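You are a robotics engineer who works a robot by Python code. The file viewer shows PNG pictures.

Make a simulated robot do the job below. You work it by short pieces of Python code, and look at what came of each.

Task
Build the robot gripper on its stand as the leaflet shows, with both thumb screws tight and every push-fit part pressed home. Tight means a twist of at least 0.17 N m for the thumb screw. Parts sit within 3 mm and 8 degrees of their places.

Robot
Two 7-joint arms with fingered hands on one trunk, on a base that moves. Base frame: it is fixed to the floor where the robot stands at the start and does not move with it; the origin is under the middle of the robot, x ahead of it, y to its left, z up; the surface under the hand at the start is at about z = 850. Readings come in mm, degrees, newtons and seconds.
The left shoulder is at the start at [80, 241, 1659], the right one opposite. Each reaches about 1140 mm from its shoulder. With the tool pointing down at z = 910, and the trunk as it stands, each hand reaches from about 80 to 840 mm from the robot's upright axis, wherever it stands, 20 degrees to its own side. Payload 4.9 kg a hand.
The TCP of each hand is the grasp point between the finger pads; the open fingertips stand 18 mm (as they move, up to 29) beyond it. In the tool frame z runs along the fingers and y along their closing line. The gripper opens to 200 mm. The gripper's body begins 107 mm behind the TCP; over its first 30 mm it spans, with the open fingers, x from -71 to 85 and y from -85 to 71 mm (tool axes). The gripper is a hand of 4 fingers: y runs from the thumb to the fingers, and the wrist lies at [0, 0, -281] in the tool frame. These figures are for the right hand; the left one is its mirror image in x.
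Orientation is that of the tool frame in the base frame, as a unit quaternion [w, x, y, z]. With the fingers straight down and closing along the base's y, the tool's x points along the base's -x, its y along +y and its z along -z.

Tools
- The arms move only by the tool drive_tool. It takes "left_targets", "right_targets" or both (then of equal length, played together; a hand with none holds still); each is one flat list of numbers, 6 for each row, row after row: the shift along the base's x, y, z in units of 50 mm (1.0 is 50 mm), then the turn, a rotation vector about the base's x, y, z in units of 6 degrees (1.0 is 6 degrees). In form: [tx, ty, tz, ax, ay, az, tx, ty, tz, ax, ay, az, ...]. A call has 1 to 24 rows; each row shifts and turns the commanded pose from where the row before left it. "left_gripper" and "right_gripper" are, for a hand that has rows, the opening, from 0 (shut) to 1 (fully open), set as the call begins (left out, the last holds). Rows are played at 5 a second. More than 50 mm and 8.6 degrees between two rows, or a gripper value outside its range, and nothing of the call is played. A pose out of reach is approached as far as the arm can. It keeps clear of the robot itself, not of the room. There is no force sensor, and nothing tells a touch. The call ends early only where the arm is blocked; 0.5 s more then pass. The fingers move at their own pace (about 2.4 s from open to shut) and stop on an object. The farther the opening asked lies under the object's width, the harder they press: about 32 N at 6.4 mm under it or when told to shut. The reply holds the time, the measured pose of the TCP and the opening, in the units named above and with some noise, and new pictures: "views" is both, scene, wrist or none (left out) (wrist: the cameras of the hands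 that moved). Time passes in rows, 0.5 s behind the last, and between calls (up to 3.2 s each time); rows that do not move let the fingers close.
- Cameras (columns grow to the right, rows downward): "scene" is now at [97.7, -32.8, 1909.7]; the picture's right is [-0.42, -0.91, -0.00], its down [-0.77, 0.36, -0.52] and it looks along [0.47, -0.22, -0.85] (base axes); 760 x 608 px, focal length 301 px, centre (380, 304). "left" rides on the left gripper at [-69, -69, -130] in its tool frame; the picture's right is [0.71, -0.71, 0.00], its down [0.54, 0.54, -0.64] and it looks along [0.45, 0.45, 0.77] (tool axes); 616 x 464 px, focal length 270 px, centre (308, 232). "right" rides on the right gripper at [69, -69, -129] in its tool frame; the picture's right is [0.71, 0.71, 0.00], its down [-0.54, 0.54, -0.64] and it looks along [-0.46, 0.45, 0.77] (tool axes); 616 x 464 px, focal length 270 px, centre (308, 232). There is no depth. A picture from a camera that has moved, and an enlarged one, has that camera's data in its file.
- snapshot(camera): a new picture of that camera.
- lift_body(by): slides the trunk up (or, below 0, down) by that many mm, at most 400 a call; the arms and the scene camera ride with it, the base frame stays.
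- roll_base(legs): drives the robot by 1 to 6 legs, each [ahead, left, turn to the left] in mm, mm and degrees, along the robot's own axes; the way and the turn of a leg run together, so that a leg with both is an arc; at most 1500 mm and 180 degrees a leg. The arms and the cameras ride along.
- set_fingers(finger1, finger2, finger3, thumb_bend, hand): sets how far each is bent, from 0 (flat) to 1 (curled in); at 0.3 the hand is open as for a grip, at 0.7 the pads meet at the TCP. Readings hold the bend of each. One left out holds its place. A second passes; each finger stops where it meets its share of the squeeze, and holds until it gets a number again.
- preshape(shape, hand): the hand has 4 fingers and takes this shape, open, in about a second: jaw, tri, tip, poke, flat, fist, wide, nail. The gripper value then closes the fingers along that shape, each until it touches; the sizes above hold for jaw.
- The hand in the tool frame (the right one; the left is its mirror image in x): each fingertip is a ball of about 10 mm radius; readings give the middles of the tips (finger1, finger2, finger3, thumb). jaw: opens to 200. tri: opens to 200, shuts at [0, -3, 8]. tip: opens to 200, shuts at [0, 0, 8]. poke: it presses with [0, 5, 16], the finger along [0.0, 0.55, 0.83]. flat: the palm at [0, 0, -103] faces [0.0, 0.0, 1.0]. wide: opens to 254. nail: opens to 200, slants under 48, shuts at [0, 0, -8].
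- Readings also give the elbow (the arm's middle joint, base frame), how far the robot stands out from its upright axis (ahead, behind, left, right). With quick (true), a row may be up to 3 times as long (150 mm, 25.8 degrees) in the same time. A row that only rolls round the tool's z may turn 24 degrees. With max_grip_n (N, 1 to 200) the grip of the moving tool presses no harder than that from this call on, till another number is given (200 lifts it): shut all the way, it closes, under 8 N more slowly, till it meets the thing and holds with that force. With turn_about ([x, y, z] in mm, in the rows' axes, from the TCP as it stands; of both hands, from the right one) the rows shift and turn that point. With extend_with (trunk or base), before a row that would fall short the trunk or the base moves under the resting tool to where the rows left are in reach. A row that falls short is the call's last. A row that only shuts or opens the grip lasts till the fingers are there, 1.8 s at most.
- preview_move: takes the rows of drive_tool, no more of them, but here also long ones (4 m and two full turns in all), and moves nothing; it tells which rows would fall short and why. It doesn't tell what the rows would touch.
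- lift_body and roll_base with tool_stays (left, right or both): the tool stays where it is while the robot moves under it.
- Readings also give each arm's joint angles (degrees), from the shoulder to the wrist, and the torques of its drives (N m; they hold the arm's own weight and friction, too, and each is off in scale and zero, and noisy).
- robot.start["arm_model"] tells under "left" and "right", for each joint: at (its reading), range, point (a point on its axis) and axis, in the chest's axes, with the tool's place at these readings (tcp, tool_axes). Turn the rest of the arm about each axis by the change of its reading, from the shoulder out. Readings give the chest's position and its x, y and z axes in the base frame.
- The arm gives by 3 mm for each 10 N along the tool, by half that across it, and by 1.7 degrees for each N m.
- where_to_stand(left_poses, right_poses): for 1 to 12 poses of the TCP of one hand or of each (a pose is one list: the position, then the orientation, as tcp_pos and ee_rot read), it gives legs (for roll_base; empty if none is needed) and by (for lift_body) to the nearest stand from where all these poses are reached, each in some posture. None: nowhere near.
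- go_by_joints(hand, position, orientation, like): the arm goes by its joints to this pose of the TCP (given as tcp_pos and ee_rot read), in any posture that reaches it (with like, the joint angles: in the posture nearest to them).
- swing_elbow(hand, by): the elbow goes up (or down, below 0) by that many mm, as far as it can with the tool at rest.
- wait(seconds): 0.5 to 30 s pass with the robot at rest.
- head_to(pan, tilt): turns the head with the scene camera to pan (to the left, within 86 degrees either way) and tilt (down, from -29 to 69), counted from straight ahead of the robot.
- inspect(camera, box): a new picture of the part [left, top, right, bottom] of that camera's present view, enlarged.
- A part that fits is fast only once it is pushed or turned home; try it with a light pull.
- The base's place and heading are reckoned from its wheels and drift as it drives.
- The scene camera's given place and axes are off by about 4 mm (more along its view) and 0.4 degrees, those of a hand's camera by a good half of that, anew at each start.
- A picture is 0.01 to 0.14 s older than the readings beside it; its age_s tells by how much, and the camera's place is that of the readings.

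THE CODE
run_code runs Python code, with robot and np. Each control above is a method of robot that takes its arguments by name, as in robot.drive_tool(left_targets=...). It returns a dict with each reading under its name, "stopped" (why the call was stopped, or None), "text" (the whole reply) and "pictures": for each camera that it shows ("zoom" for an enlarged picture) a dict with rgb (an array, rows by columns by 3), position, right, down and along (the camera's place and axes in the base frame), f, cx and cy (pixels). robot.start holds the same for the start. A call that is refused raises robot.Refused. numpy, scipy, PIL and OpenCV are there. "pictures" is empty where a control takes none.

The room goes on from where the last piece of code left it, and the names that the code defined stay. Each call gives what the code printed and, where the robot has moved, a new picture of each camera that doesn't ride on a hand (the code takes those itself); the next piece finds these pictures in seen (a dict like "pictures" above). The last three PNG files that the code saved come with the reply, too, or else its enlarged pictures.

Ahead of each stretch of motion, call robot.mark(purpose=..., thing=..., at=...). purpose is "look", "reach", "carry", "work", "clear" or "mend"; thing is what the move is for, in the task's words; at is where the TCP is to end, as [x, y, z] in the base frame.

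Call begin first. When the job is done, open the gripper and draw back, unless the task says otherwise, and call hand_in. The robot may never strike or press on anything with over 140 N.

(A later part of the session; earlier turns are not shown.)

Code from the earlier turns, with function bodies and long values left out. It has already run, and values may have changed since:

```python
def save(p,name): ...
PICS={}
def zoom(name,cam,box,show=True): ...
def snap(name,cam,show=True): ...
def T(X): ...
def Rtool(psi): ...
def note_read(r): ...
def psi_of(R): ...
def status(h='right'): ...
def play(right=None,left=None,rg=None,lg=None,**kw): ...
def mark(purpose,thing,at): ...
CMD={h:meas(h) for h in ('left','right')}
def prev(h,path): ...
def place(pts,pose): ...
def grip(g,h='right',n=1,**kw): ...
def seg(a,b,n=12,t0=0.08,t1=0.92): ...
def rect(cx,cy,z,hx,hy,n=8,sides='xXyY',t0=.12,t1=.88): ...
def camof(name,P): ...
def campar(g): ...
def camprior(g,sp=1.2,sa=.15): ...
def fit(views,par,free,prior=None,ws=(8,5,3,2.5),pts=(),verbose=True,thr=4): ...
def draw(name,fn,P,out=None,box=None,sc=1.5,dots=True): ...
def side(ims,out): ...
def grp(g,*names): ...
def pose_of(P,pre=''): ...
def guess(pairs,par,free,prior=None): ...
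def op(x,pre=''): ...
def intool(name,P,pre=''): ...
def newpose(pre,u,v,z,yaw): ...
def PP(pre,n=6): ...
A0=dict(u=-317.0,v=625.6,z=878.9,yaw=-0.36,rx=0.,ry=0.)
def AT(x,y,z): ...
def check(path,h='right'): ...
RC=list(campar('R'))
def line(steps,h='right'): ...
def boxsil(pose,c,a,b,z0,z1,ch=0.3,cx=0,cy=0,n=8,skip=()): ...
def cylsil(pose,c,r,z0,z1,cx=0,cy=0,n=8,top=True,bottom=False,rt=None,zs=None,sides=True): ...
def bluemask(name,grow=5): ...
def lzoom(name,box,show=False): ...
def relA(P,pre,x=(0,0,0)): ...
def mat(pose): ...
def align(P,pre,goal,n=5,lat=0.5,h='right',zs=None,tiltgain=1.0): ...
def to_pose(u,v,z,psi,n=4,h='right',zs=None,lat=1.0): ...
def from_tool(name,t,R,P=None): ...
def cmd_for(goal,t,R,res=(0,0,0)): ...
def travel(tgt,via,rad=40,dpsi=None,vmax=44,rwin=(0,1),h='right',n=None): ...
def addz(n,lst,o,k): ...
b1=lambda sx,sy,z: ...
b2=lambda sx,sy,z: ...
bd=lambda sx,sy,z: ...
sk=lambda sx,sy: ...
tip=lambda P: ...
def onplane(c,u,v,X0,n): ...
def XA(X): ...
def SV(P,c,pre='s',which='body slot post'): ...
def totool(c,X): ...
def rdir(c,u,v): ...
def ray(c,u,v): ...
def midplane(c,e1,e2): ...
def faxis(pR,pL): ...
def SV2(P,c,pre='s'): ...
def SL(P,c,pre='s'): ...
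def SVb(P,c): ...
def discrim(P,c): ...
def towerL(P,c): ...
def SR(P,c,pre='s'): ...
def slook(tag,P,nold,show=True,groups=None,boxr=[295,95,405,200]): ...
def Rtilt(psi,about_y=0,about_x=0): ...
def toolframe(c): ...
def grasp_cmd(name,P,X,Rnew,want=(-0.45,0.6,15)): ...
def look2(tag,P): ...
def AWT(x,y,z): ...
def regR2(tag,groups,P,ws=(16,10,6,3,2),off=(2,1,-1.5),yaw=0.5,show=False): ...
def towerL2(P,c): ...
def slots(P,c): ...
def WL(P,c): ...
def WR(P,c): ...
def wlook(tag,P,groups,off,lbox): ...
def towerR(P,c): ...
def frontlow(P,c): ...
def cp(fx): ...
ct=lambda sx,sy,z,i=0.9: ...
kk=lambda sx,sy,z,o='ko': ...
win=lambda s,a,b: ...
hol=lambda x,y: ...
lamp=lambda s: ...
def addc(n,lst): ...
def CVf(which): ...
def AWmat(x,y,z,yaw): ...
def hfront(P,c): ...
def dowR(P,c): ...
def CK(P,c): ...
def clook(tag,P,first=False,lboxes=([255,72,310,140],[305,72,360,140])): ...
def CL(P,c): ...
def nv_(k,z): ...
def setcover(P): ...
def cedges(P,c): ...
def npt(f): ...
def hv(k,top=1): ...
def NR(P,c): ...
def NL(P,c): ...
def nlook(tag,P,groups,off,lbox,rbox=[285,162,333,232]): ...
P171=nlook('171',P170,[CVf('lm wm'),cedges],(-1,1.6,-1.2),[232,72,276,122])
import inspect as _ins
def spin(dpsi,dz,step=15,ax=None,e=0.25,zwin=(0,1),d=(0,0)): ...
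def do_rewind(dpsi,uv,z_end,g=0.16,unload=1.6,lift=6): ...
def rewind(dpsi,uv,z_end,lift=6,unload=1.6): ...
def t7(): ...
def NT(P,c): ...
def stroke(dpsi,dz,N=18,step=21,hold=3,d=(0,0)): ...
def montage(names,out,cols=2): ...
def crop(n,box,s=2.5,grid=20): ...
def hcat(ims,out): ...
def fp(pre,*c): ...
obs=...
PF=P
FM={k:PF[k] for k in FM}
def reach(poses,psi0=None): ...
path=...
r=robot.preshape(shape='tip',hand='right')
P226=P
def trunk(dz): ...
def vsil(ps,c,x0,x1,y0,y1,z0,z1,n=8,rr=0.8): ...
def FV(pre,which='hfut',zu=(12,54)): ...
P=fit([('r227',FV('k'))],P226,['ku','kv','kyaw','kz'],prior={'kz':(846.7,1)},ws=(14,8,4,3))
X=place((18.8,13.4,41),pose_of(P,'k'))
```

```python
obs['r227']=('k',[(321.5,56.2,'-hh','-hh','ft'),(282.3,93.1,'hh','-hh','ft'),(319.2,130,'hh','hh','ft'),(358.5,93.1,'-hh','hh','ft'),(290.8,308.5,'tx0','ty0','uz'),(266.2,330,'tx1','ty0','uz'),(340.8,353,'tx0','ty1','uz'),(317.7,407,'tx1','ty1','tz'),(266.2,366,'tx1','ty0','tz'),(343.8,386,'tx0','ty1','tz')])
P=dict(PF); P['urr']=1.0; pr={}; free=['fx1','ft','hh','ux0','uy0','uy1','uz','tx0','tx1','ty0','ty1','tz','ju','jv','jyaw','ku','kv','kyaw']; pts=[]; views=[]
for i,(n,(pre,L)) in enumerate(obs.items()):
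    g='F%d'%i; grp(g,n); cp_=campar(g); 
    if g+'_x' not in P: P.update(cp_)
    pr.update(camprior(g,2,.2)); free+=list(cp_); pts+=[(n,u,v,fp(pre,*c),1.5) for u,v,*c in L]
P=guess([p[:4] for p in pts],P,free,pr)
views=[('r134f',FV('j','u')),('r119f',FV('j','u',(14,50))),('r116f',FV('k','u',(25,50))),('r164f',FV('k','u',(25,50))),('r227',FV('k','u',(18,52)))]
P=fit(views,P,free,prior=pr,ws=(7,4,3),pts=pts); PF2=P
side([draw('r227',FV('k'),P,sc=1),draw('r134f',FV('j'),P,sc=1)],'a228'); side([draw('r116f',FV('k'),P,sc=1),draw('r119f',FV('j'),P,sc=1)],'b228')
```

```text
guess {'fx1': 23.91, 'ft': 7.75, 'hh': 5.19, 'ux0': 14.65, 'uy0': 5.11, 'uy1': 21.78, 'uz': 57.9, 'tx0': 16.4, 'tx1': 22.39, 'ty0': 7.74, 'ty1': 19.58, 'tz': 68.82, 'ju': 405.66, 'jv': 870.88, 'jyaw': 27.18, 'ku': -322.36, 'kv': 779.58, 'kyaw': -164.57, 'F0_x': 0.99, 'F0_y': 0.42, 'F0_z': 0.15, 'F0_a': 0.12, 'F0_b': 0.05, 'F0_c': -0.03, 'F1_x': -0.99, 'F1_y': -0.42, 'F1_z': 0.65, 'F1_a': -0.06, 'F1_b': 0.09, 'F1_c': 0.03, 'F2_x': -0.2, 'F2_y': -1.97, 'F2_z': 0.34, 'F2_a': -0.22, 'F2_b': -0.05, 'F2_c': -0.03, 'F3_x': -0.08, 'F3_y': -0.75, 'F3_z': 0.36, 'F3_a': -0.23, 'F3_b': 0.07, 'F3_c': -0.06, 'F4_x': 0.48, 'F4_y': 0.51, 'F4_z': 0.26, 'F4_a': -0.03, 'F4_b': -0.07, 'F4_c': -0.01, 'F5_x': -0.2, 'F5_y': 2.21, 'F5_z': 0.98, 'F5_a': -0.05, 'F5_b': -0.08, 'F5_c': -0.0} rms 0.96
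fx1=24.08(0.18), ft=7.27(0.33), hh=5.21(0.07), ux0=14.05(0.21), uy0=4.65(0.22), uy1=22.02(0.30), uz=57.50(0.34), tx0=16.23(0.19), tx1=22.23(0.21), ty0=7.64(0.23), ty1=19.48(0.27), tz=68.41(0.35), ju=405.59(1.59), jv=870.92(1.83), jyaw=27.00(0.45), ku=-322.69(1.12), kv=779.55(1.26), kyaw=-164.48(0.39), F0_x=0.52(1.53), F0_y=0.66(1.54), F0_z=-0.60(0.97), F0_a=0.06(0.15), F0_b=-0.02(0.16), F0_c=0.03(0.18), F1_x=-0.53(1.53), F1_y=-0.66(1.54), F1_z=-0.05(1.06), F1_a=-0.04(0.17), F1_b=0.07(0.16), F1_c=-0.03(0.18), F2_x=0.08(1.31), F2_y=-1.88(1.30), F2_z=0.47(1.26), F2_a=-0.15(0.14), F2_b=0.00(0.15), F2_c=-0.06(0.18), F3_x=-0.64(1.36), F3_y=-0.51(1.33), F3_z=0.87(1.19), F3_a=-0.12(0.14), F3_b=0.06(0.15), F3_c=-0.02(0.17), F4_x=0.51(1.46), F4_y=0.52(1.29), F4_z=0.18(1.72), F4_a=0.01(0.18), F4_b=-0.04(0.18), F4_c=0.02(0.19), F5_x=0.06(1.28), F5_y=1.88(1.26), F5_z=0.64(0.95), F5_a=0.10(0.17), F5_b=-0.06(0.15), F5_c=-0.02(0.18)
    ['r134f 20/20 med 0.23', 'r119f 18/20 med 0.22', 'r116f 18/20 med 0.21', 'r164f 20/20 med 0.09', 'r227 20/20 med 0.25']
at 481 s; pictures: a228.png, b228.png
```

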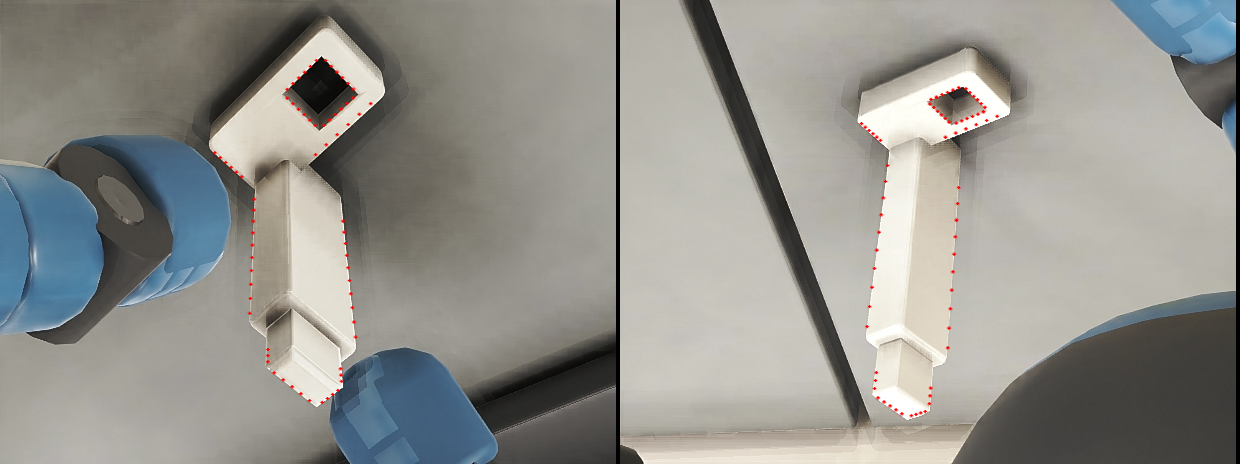

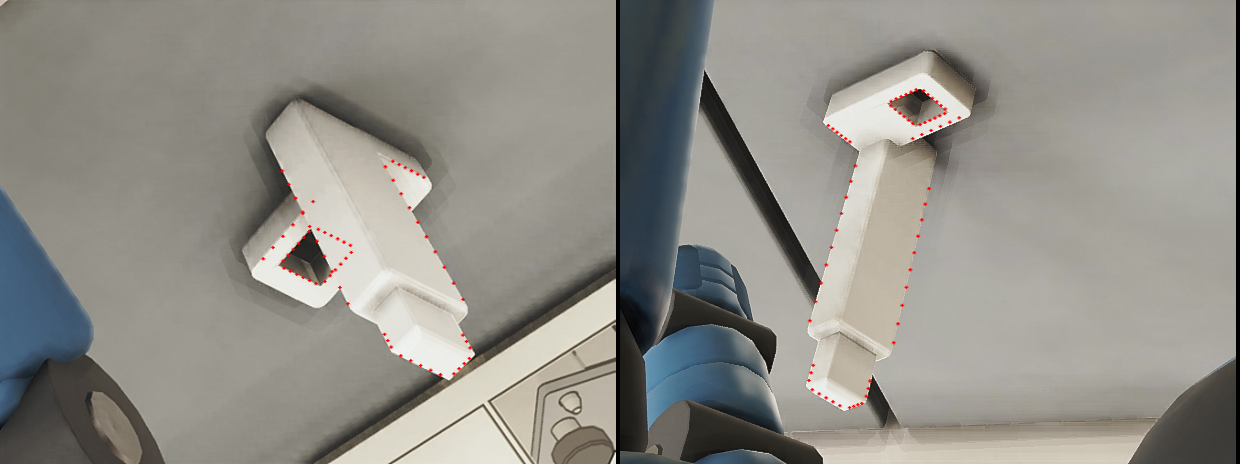

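```python
FM={k:PF2[k] for k in list(FM)+['urr']}
X=place((18.6,13.4,41),pose_of(PF2,'k')); print(totool(camof('r227',PF2),X).round(2))
g=grasp_cmd('r227',PF2,X,Rtool(PF2['kyaw']+90),want=(-0.4,0.5,12.8)); print(g)
path=to_pose(g[0],g[1],g[2],PF2['kyaw']+90,n=4,lat=0.7); check(path)
play(right=path); status()
zoom('r229','right',[270,115,360,265],show=False); grp('F5','r229'); bluemask('r229',3)
P=fit([('r229',FV('k'))],PF2,['ku','kv','kz'],prior={'kz':(846.7,1)},ws=(10,6,4,3)); side([draw('r229',FV('k'),P,sc=1.3)],'a229')
print(totool(camof('r229',P),place((18.6,13.4,41),pose_of(P,'k'))).round(2)); P229=P
```

```text
[ 2.6   1.82 25.06]
[-334.72894604  759.96172119  899.79124622]
rows 4 q end [ -15.   51.    3.   30.   -2.  -80. -155.] min margin [ 91.  73. 144.  28. 162.  33.  17.] max step 0.8 leaf 35.5
right t=482.2 T [-336.2  760.6  897.8] psi 285.39 tilt [ 0.27 -0.24] | cmd [-334.7  760.   899.8] psi 285.52 err [-1.5  0.6 -2. ] gap 34.0 stop None
   tips [[144.3, 0.4, -12.2], [-0.1, 25.6, 7.4], [-144.4, -0.5, -12.5], [-0.2, -26.9, 8.2]] q [-15.3, 51.0, 2.7, 29.1, -2.2, -80.1, -154.4] tau [0.14, 34.98, 0.38, 11.37, -0.2, -0.2, -0.06]
ku=-323.44(0.07), kv=778.91(0.12), kz=847.75(0.23)
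    ['r229 63/71 med 0.24']
[-0.53  1.06 11.71]
at 482 s; pictures: scene, a229.png
```

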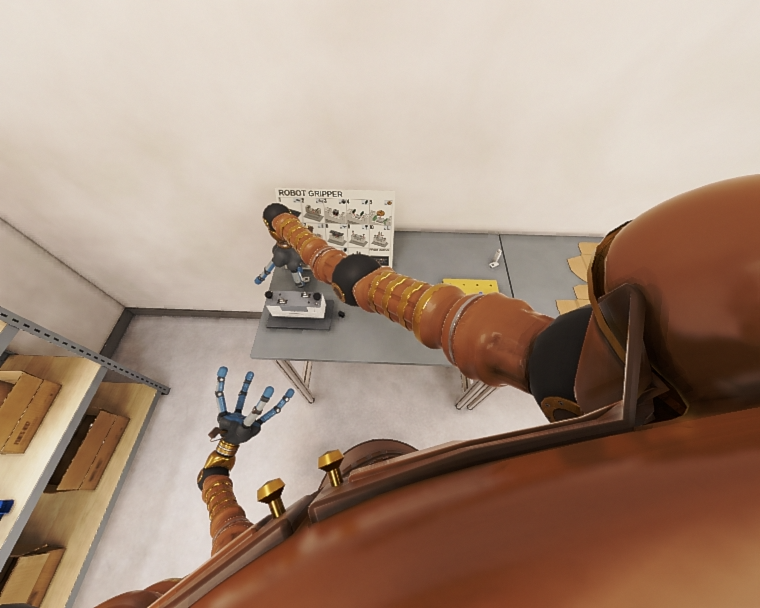

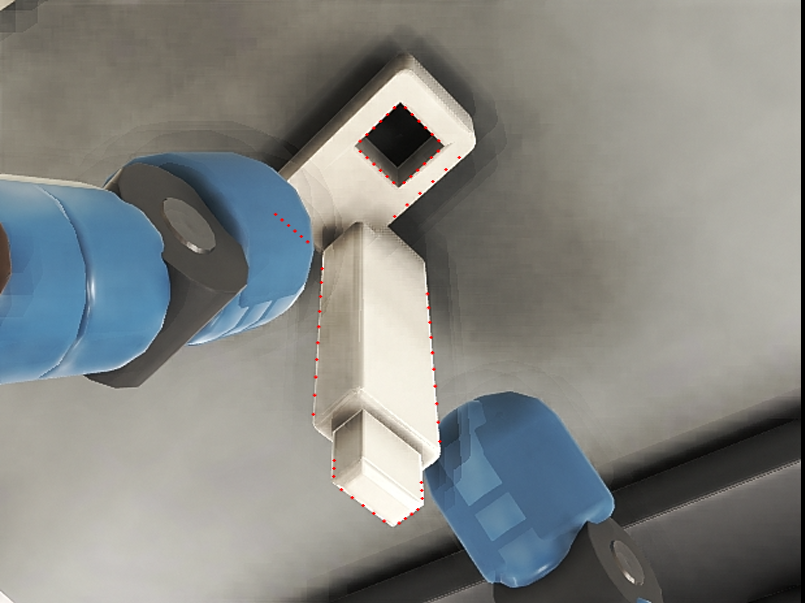

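```python
grip(0,n=3,max_grip_n=10); status()
zoom('r230','right',[270,115,360,265],show=False); grp('F5','r230'); bluemask('r230',3)
P=fit([('r230',FV('k'))],P229,PP('k'),prior={'kz':(P229['kz'],.5),'krx':(0,2),'kry':(0,2)},ws=(10,6,4,3)); side([draw('r230',FV('k'),P,sc=1.3)],'a230')
print(totool(camof('r230',P),place((18.6,13.4,41),pose_of(P,'k'))).round(2)); P230=P
```

```text
right t=484.3 T [-336.3  760.2  897.6] psi 285.39 tilt [ 0.21 -0.09] | cmd [-334.7  760.   899.8] psi 285.52 err [-1.5  0.2 -2.2] gap 15.8 stop None
   tips [[121.2, -0.2, 4.5], [-0.4, 15.5, 7.3], [-123.6, 0.7, 3.4], [0.1, -17.1, 7.0]] q [-15.4, 50.8, 2.7, 29.3, -2.2, -80.2, -154.4] tau [0.07, 35.73, 0.54, 11.42, -0.21, -0.14, -0.05]
ku=-323.91(0.09), kv=779.93(0.15), kz=848.00(0.40), kyaw=-164.38(0.30), krx=1.13(0.23), kry=-0.31(0.27)
    ['r230 50/71 med 0.20']
[-0.28 -1.15 10.77]
at 484 s; pictures: scene, a230.png
```

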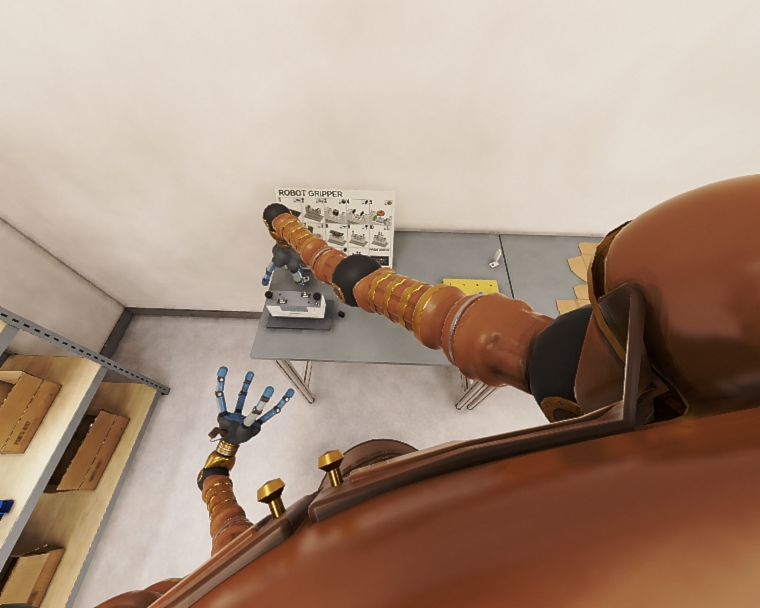

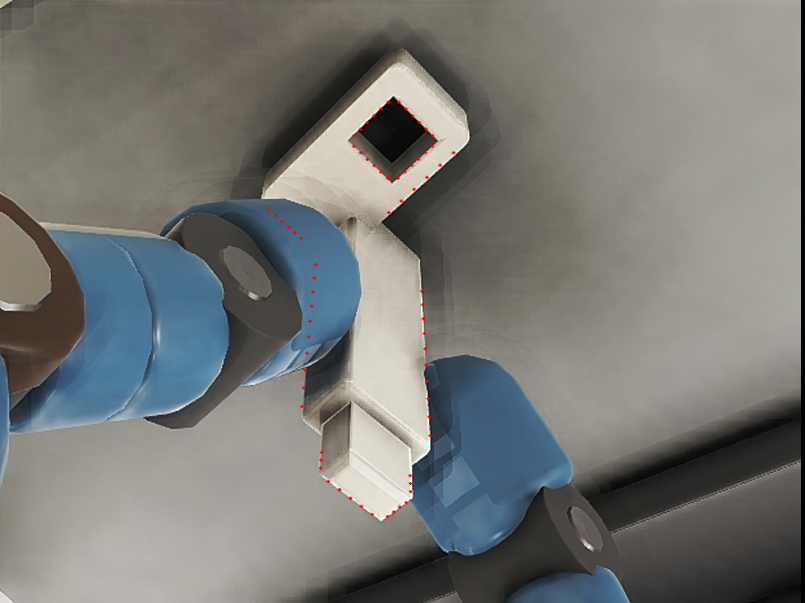

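```python
mark('carry','finger',(-299,624,1037))
trunk(45)
zoom('r231','right',[270,115,360,265],show=False); grp('F5','r231'); bluemask('r231',3)
tK,RK=intool('r230',P230,'k'); P=dict(P230); P.update(zip(PP('k'),from_tool('r231',tK,RK,P)))
P=fit([('r231',FV('k'))],P,PP('k'),prior={'kz':(P['kz'],.5),'krx':(0,3),'kry':(0,3)},ws=(10,6,4,3)); side([draw('r231',FV('k'),P,sc=1.3)],'a231')
tK,RK=intool('r231',P,'k'); print(tK.round(2),RK.round(3)); P231=P
Q=setcover(P171); grp('none','r224'); Q.update(campar('none'))
Q=guess([('r224',255,36,cp((50,-13.54,6))),('r224',428,69,cp((-50,13.54,6)))],Q,['cu','cv','cyaw'])
Q=fit([('r224',CVf('lm lp wp')),('r224',cedges)],Q,['cu','cv','cyaw','cz'],prior={'cz':(947.4,1.5)},ws=(4,3,2)); side([draw('r224',CVf('lm lp wp'),Q,sc=1.5)],'b231')
zoom('l231','left',[225,60,400,200],show=False); lzoom('l231b',[225,60,400,200],show=True)
```

```text
right t=485.5 T [-336.7  761.4  942.4] psi 285.39 tilt [ 0.21 -0.09] | cmd [-334.7  760.   944.8] psi 285.52 err [-2.   1.5 -2.4] gap 15.5 stop None
   tips [[116.4, 0.3, 4.9], [-0.4, 15.5, 7.3], [-116.8, 0.1, 5.5], [0.3, -17.1, 8.0]] q [-15.4, 50.8, 2.8, 29.4, -2.3, -80.2, -154.4] tau [-0.33, 35.12, 0.35, 11.29, -0.22, -0.17, -0.02]
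ku=-325.82(0.09), kv=781.41(0.16), kz=892.21(0.41), kyaw=-164.52(0.31), krx=1.60(0.24), kry=-0.46(0.27)
    ['r231 50/71 med 0.18']
[ 18.1  -13.72  51.86] [[-1.     0.003  0.01 ]
 [ 0.003  0.999 -0.026]
 [-0.009 -0.026 -1.   ]]
guess {'cu': -318.84, 'cv': 623.58, 'cyaw': -0.42} rms 0.19
cu=-318.75(0.12), cv=624.11(0.12), cyaw=-0.49(0.12), cz=947.66(0.47)
    ['r224 53/56 med 0.23', 'r224 14/28 med 0.01']
    left shift [-1.9  -2.79  1.  ]
at 485 s; pictures: scene, a231.png, b231.png, l231b.png
```

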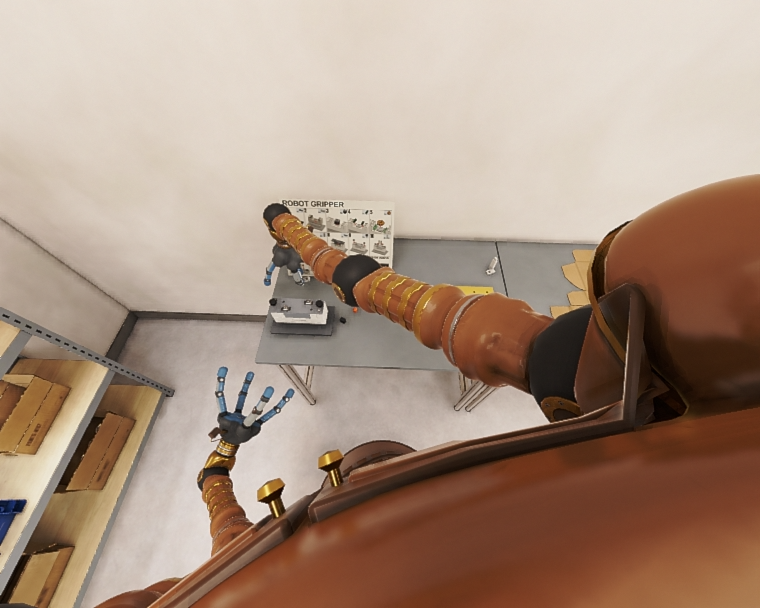

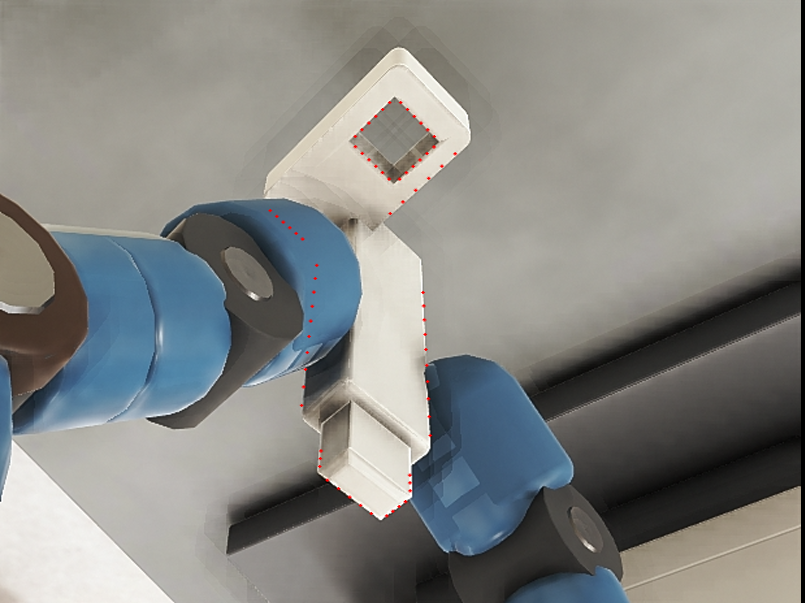

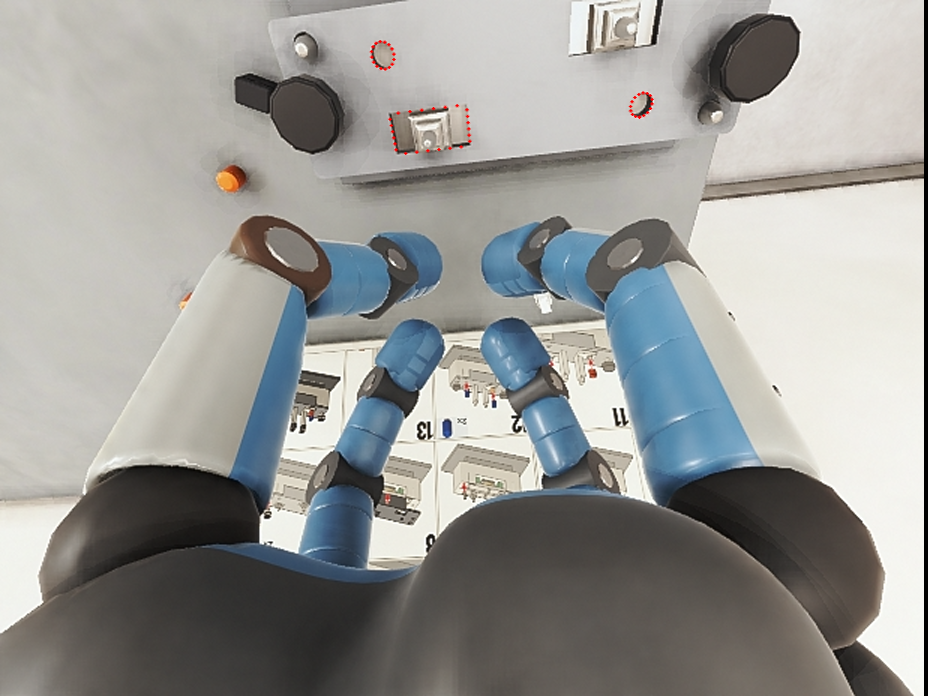

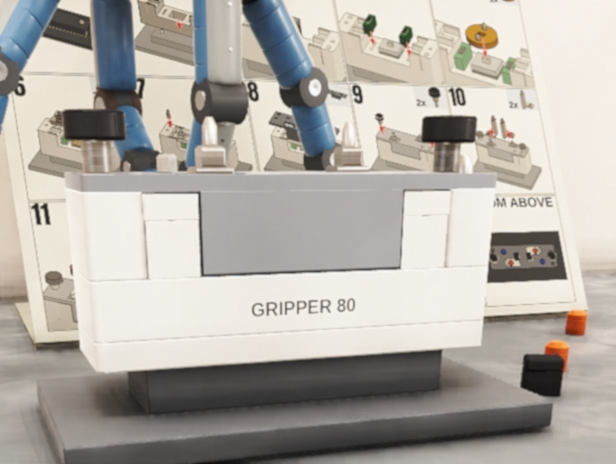

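```python
AW=dict(A0); AW.update(u=-316.8,v=624.4,yaw=-0.5)
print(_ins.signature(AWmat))
goal=mat(pose_of(newpose('',*AWT(36,13.5,99.5),179.5)))
tgt=cmd_for(goal,tK,RK); print(T(tgt[0]),psi_of(tgt[1]),tgt[1][:,2])
path=travel(tgt,via=[(-332,750,1015),(-310,680,1040),(-301,632,1038)],rad=30,vmax=30); check(path); print(prev('right',path)); print(np.array([T(p) for p,R in path]).round(0))
```

```text
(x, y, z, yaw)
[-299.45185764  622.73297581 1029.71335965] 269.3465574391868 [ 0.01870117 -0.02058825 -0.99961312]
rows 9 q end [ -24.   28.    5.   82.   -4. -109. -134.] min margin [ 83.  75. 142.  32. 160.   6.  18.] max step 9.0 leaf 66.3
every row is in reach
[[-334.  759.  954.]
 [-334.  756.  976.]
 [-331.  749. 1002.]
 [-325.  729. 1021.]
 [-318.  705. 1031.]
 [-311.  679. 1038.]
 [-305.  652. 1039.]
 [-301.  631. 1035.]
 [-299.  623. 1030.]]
at 485 s; pictures: scene
```

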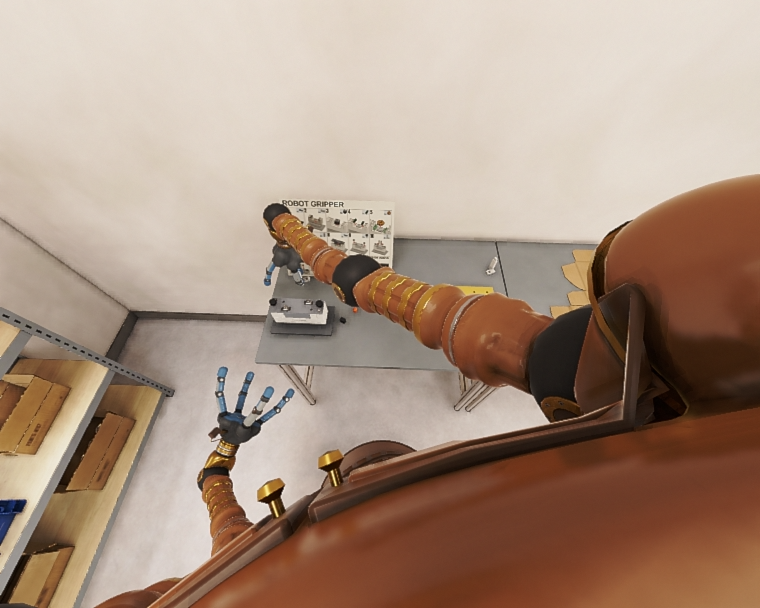

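```python
path=travel(tgt,via=[(-332,750,1015),(-310,680,1040),(-301,632,1038)],rad=30,n=13); play(right=path); status()
snap('r232','right'); zoom('r232z','right',[270,115,360,265]); lzoom('l232',[290,30,370,120],show=True)
```

```text
right t=488.6 T [-300.6  622.9 1028.6] psi 269.27 tilt [0.75 1.42] | cmd [-299.5  622.7 1029.7] psi 269.35 err [-1.1  0.2 -1.1] gap 15.0 stop None
   tips [[114.4, -0.2, 7.0], [1.0, 15.6, 7.9], [-116.8, 0.1, 5.5], [0.1, -17.0, 7.0]] q [-24.4, 27.6, 4.9, 82.1, -4.1, -109.1, -133.6] tau [0.36, 27.57, 0.14, 11.49, -0.23, -0.21, -0.07]
    left shift [-2.5  -0.38  1.  ]
at 489 s; pictures: scene, r232.png, r232z.png, l232.png
```

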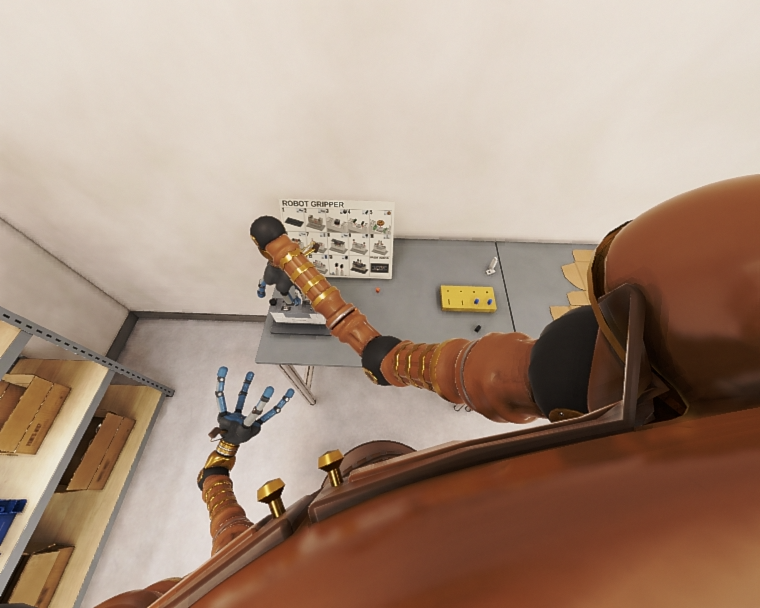

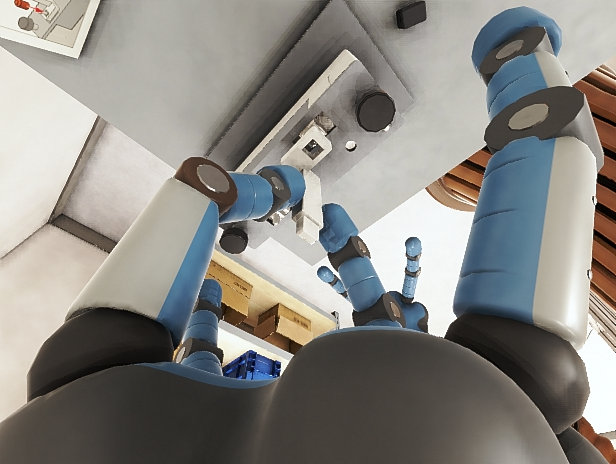

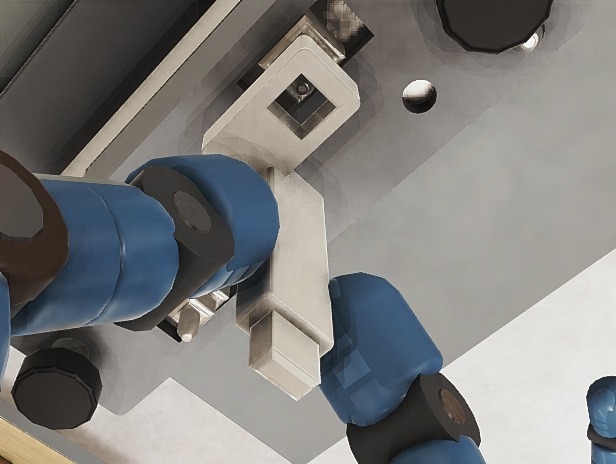

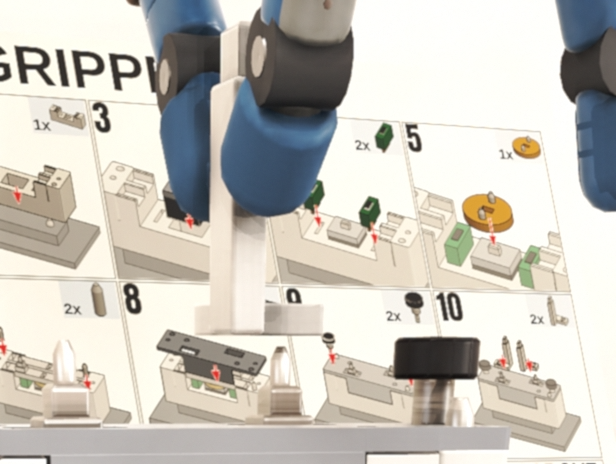

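```python
zoom('r233','right',[292,118,342,168]); lzoom('l233',[305,82,350,116],show=True)
```

```text
left shift [-2.5  -0.37  1.  ]
at 489 s; pictures: r233.png, l233.png
```

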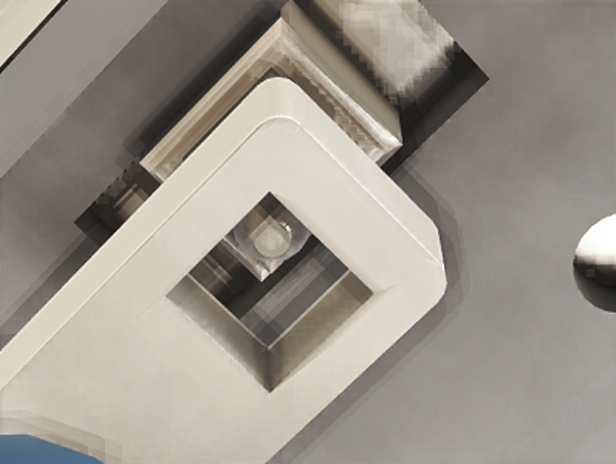

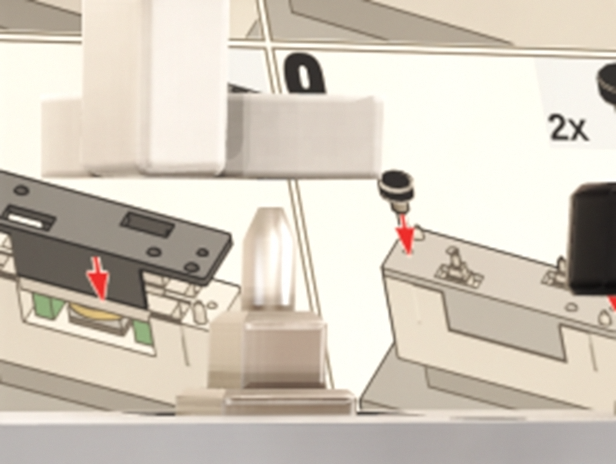

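```python
def PL(pre):
    def f(P,c):
        ps=pose_of(P,pre); return cylsil(ps,c,3.0,9,12.5,n=5,top=False)+vsil(ps,c,-4.97,4.97,-4.9,4.9,1.2,5.8,n=4,rr=.3)
    return f
def FL(pre,zr=(9,24),zl=(9,24)):
    def f(P,c):
        ps=pose_of(P,pre); a=vsil(ps,c,P['ux0'],P['fx1'],P['uy0'],P['uy1'],*zr,n=6,rr=1.0); b=vsil(ps,c,P['fx0'],P['fx1'],-P['fy'],P['fy'],1.2,6,n=4,rr=1.3)
        o=place((0,0,0),ps); R=(place(np.eye(3),ps)-o).T; s=np.sign((R.T@(np.array(c['position'])-o))[1])
        return a+b+[place(seg((-8,s*P['fy'],0.1),(12,s*P['fy'],0.1),8),ps)]
    return f
def hpts(n,pre,L,sig=1.2): return [(n,u,v,fp(pre,*c),sig) for (u,v),c in zip(L,[('-hh','-hh','ft'),('hh','-hh','ft'),('hh','hh','ft'),('-hh','hh','ft'),('hh','hh',0)])]
P=setcover(P171); P.update(FM); P.update(campar('R')); grp('R','r232','r232z','r233'); bluemask('r232z',3)
t=AT(36,13.5,78); P.update(newpose('p',*t,A0['yaw'])); P['R_c']=0.14
P=guess([('r232z',419.5,96.5,cp((50,-13.54,6.06))),('r233',490,79,cp((51.92,5.82,6.06))),('r233',74,222,cp((20.14,21.24,6.06)))],P,RC[:3],camprior('R',3,.15))
P.update(zip(PP('k'),from_tool('r233',tK,RK,P)))
pts=hpts('r233','k',[(269,192),(165,297),(270,393),(373,294),(269,347)])+[('r233',270,238,op((0,0,17.3),'p'),1.2),('l233',268,208,op((0,0,17.3),'p'),1.5),('r233',490,79,cp((51.92,5.82,6.06)),1.5),('r233',74,222,cp((20.14,21.24,6.06)),1.5)]
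pr=camprior('R',3,.15); pr['R_c']=(0.14,.2); pr.update(pz=(P['pz'],.4),pv=(P['pv'],.4))
views=[('r232z',CVf('lp')),('r232z',FV('k','ut',(18,52))),('r233',FV('k','hf')),('l233',FL('k')),('l233',PL('p')),('l232',FV('k','u',(45,55)))]; bluemask('l232',3)
P=fit(views,P,list(RC)+list(PP('k'))+['pu','pv','pz'],prior=pr,ws=(12,7,4,3),pts=pts)
print('hole',relA(P,'k'),'post',relA(P,'p'),'top',relA(P,'k',(0,0,60)),'yaw',P['kyaw']-A0['yaw'])
side([draw('r232z',lambda P,c:CVf('lp wp')(P,c)+FV('k')(P,c),P,sc=1),draw('l233',lambda P,c:FL('k')(P,c)+PL('p')(P,c),P,sc=1)],'a233'); P233=P
```

```text
guess {'R_x': 0.32, 'R_y': 0.34, 'R_z': -2.12} rms 0.87
R_x=0.23(0.47), R_y=0.75(0.50), R_z=-2.43(0.37), R_a=-0.08(0.13), R_b=0.04(0.13), R_c=0.15(0.13), ku=-281.38(0.06), kv=639.41(0.10), kz=976.17(0.06), kyaw=180.29(0.23), krx=-1.15(0.24), kry=0.46(0.20), pu=-280.99(0.06), pv=639.44(0.14), pz=956.32(0.17)
    ['r232z 15/16 med 0.10', 'r232z 20/35 med 0.25', 'r233 24/36 med 0.61', 'l233 17/28 med 0.49', 'l233 18/18 med 0.62', 'l232 1/20 med 2.19']
hole [35.54 14.04 97.27] post [35.92 14.07 77.42] top [ 35.07  12.82 157.26] yaw 180.64839017314807
at 489 s; pictures: a233.png
```

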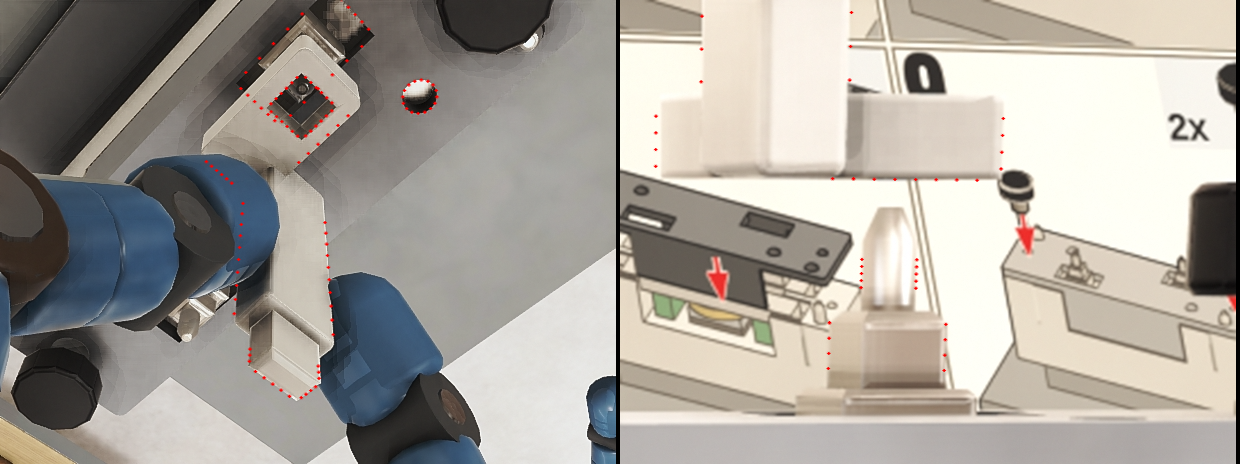

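```python
mark('work','finger',(-299,623.5,1009))
goal=mat(pose_of(newpose('',*AT(35.92,14.07,87.2),180+A0['yaw']+0.15)))
path=align(P233,'k',goal,n=5,lat=0.6,tiltgain=0.85); play(right=path); status()
zoom('r234','right',[292,118,342,168]); lzoom('l234',[305,82,350,116],show=True); zoom('r234z','right',[270,115,360,265],show=False)
```

```text
align d [  0.38   0.03 -10.07] rot [-0.98  0.39 -0.5 ]
right t=490.8 T [-300.3  624.6 1017.9] psi 268.85 tilt [0.02 0.26] | cmd [-298.8  623.8 1020. ] psi 268.84 err [-1.5  0.8 -2.1] gap 15.2 stop None
   tips [[114.4, -0.2, 7.0], [-0.1, 15.8, 8.4], [-116.8, 0.1, 5.5], [0.4, -15.4, 7.0]] q [-24.0, 27.5, 5.4, 80.8, -2.9, -107.9, -133.5] tau [0.58, 27.44, -0.14, 11.7, -0.24, -0.06, -0.04]
    left shift [-3.   -0.15  1.  ]
at 491 s; pictures: scene, r234.png, l234.png
```

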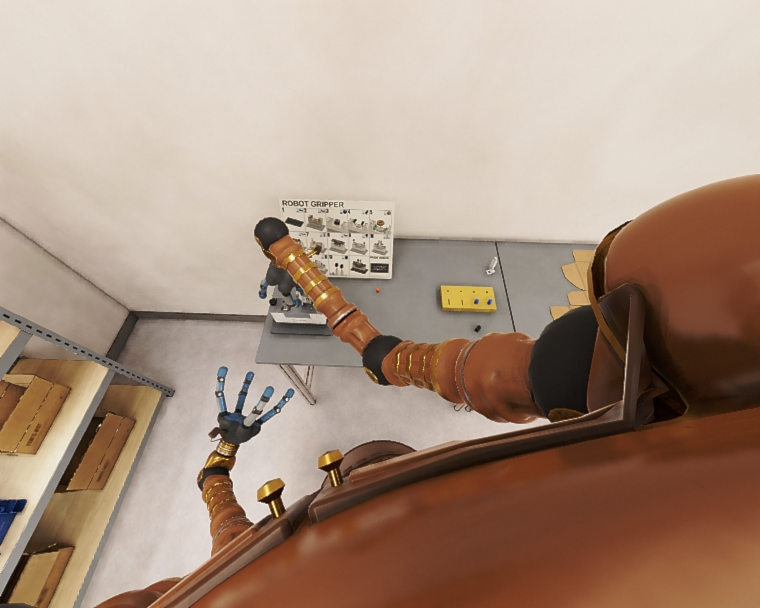

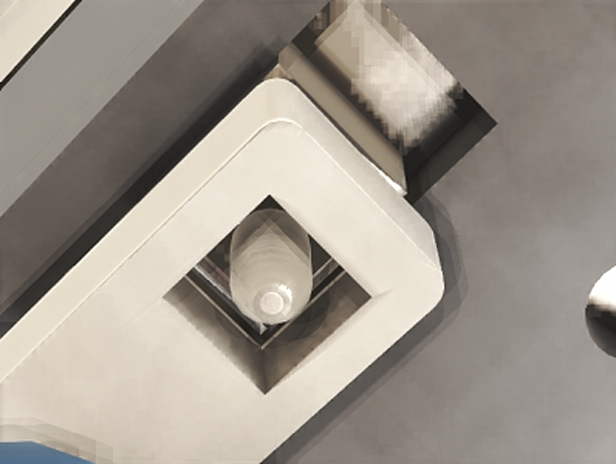

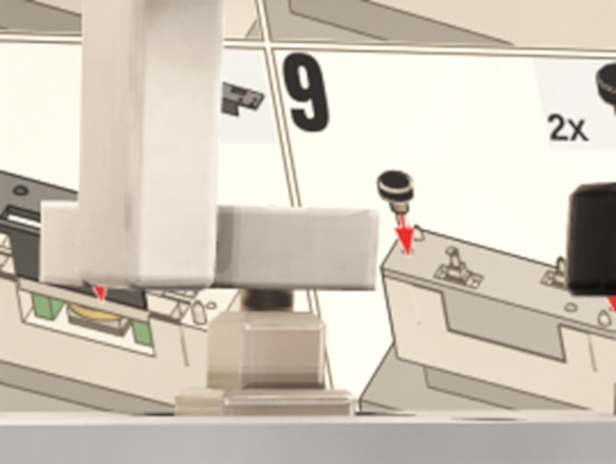

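```python
grp('R','r234','r234z'); bluemask('r234z',3)
P=dict(P233); tK,RK=intool('r233',P233,'k'); P.update(zip(PP('k'),from_tool('r234',tK,RK,P)))
pts=hpts('r234','k',[(269,194),(162,297),(265,395),(371,296),(262,349)])+[('r234',272,301,op((0,0,17.3),'p'),1.2),('r234',497,124,cp((51.92,5.82,6.06)),1.5)]
views=[('r234z',CVf('lp')),('r234z',FV('k','ut',(18,52))),('r234',FV('k','hf')),('l234',FL('k',(9,26))),('l234',lambda P,c:PL('p')(P,c)[2:])]
pr=camprior('R',3,.15); pr['R_c']=(0.14,.2); pr.update(pz=(P['pz'],.2),pv=(P['pv'],.3),pu=(P['pu'],.3))
P=guess([p[:4] for p in pts],P,list(RC[:3])+['ku','kv','kyaw'],dict(R_z=(P['R_z'],1),ku=(P['ku'],2),kv=(P['kv'],2)))
P=fit(views,P,list(RC)+list(PP('k'))+['pu','pv','pz'],prior=pr,ws=(12,7,4,3),pts=pts)
print('hole',relA(P,'k'),'post',relA(P,'p'),'top',relA(P,'k',(0,0,60)),'yaw',P['kyaw']-A0['yaw'])
side([draw('r234z',lambda P,c:CVf('lp wp')(P,c)+FV('k')(P,c),P,sc=1),draw('l234',lambda P,c:FL('k')(P,c)+PL('p')(P,c),P,sc=1)],'a234'); P234=P
```

```text
guess {'R_x': -0.49, 'R_y': 1.08, 'R_z': -2.37, 'ku': -281.54, 'kv': 639.51, 'kyaw': 178.5} rms 1.44
R_x=-0.78(0.47), R_y=0.76(0.49), R_z=-2.10(0.35), R_a=-0.04(0.14), R_b=0.03(0.13), R_c=0.08(0.16), ku=-281.06(0.07), kv=639.84(0.11), kz=965.68(0.06), kyaw=178.36(0.24), krx=-1.47(0.23), kry=-0.79(0.20), pu=-280.89(0.08), pv=639.46(0.15), pz=956.26(0.19)
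    ['r234z 16/16 med 0.19', 'r234z 19/35 med 0.17', 'r234 24/36 med 0.33', 'l234 21/28 med 0.60', 'l234 8/8 med 0.89']
hole [35.85 14.46 86.78] post [36.02 14.09 77.36] top [ 36.65  12.91 146.75] yaw 178.7208441527521
at 491 s; pictures: a234.png
```

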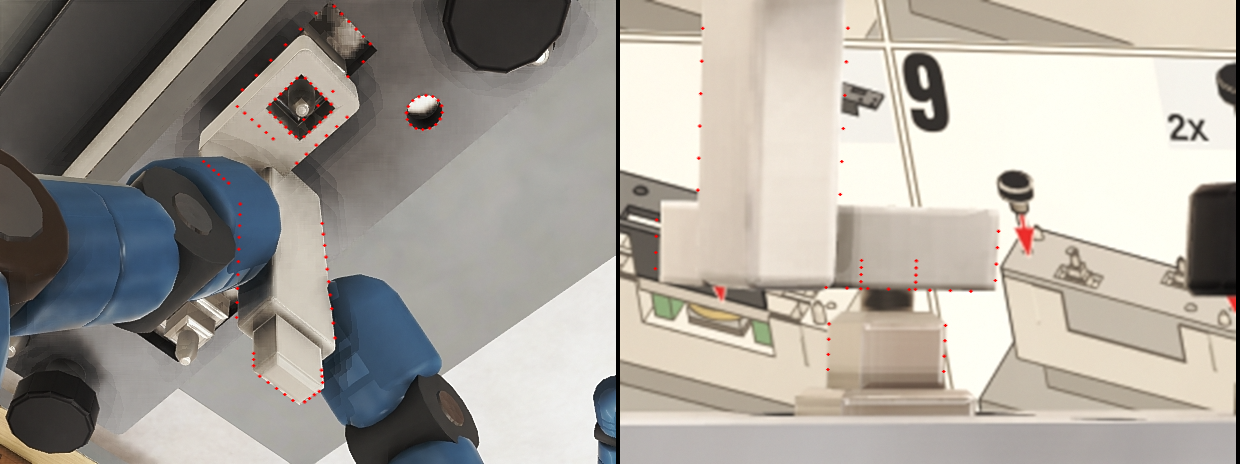

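```python
goal=mat(pose_of(newpose('',*AT(36.02,14.15,82.5),180+A0['yaw']-0.3)))
path=align(P234,'k',goal,n=5,lat=0.4,tiltgain=0.6,zs=[0.2,0.7,1.8,3.1,4.28]); play(right=path); status()
lzoom('l235',[305,82,350,116],show=True); zoom('r235','right',[292,118,342,168])
```

```text
align d [ 0.17 -0.31 -4.28] rot [-0.89 -0.46  0.99]
right t=492.3 T [-301.   626.3 1015.2] psi 269.67 tilt [ 0.72 -0.58] | cmd [-298.8  624.1 1015.9] psi 269.83 err [-2.1  2.3 -0.7] gap 15.2 stop None
   tips [[114.4, -0.2, 7.0], [-0.1, 15.8, 8.4], [-116.8, 0.1, 5.5], [0.4, -15.4, 7.0]] q [-23.8, 28.1, 5.3, 79.3, -2.6, -107.9, -134.3] tau [0.31, 26.32, 0.18, 11.07, -0.46, -0.05, 0.0]
    left shift [-3.28  0.07  1.  ]
at 492 s; pictures: scene, l235.png, r235.png
```

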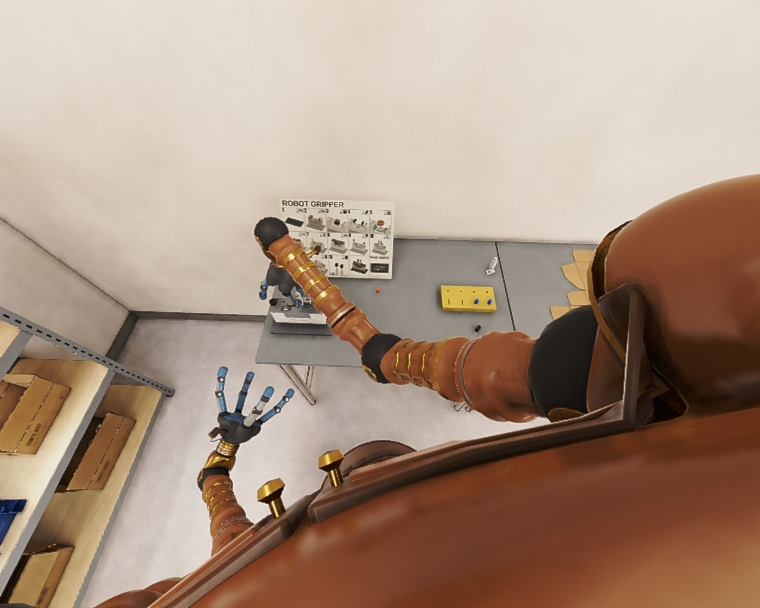

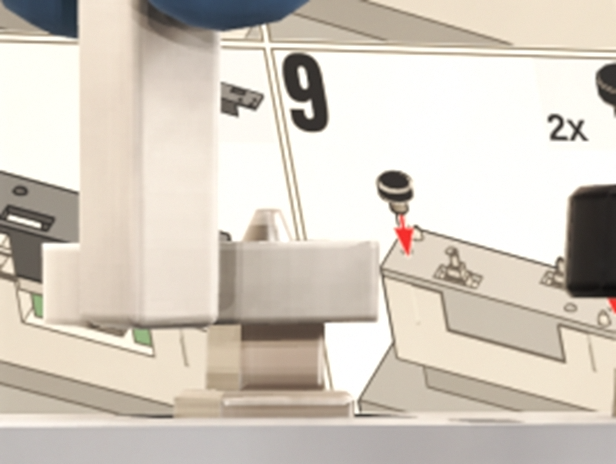

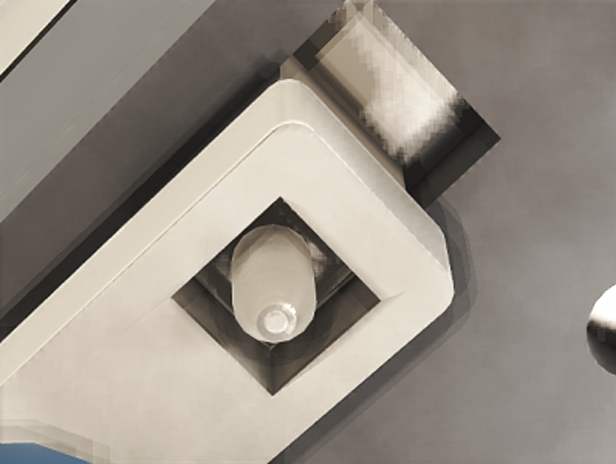

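```python
play(right=line([(0.1,-0.6,-0.2),(0.1,-0.4,-0.8),(0,0,-1.2)])); status()
lzoom('l236',[305,82,350,116],show=True); zoom('r236','right',[292,118,342,168])
```

```text
right t=493.1 T [-299.8  624.5 1012.5] psi 269.67 tilt [ 0.72 -0.58] | cmd [-298.6  623.1 1013.7] psi 269.83 err [-1.1  1.4 -1.2] gap 15.2 stop None
   tips [[114.4, -0.2, 7.0], [0.4, 16.1, 8.3], [-116.8, 0.1, 5.5], [0.4, -15.4, 7.0]] q [-23.8, 27.9, 5.3, 79.3, -2.6, -107.7, -134.3] tau [-0.25, 26.97, -0.07, 11.64, -0.26, -0.1, 0.02]
    left shift [-3.19  0.16  1.  ]
at 493 s; pictures: scene, l236.png, r236.png
```

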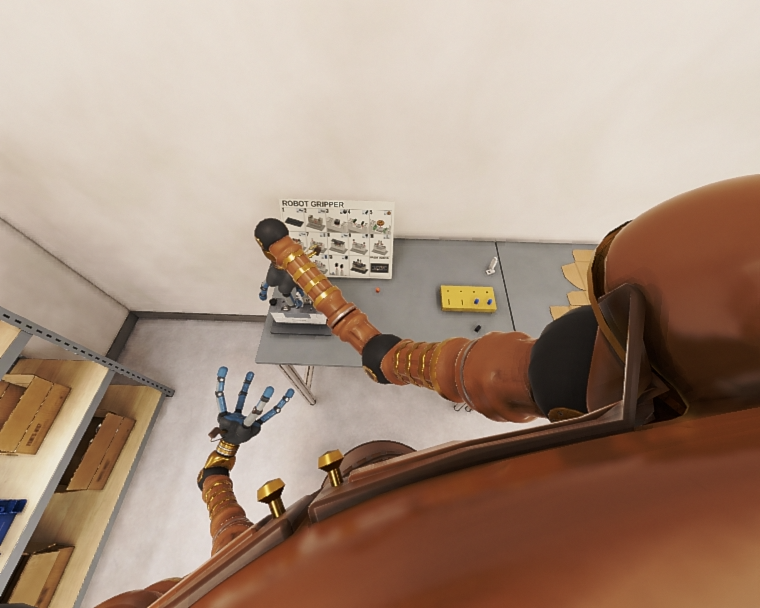

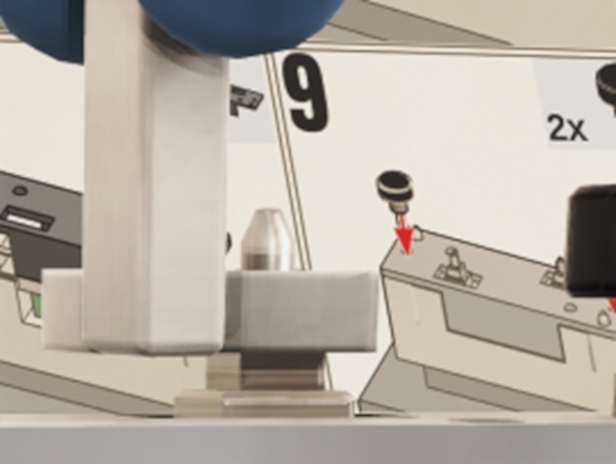

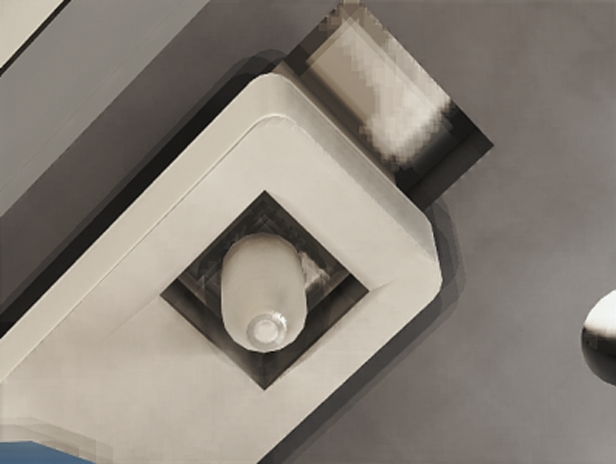

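```python
play(right=line([(0,0.1,-1.2),(0,0.1,-1.5),(0,0,-1.2)])); status()
lzoom('l237',[305,82,350,116],show=True); zoom('r237','right',[292,118,342,168])
```

```text
right t=494.0 T [-300.4  623.9 1008.4] psi 269.67 tilt [ 0.72 -0.58] | cmd [-298.6  623.3 1009.8] psi 269.83 err [-1.8  0.7 -1.4] gap 15.2 stop None
   tips [[114.4, -0.2, 7.0], [0.4, 16.1, 8.3], [-116.8, 0.1, 5.5], [0.4, -15.4, 7.0]] q [-23.7, 27.8, 5.2, 78.9, -2.5, -107.3, -134.3] tau [0.45, 27.17, 0.48, 11.81, -0.32, -0.21, -0.06]
    left shift [-2.98 -0.    1.  ]
at 494 s; pictures: scene, l237.png, r237.png
```

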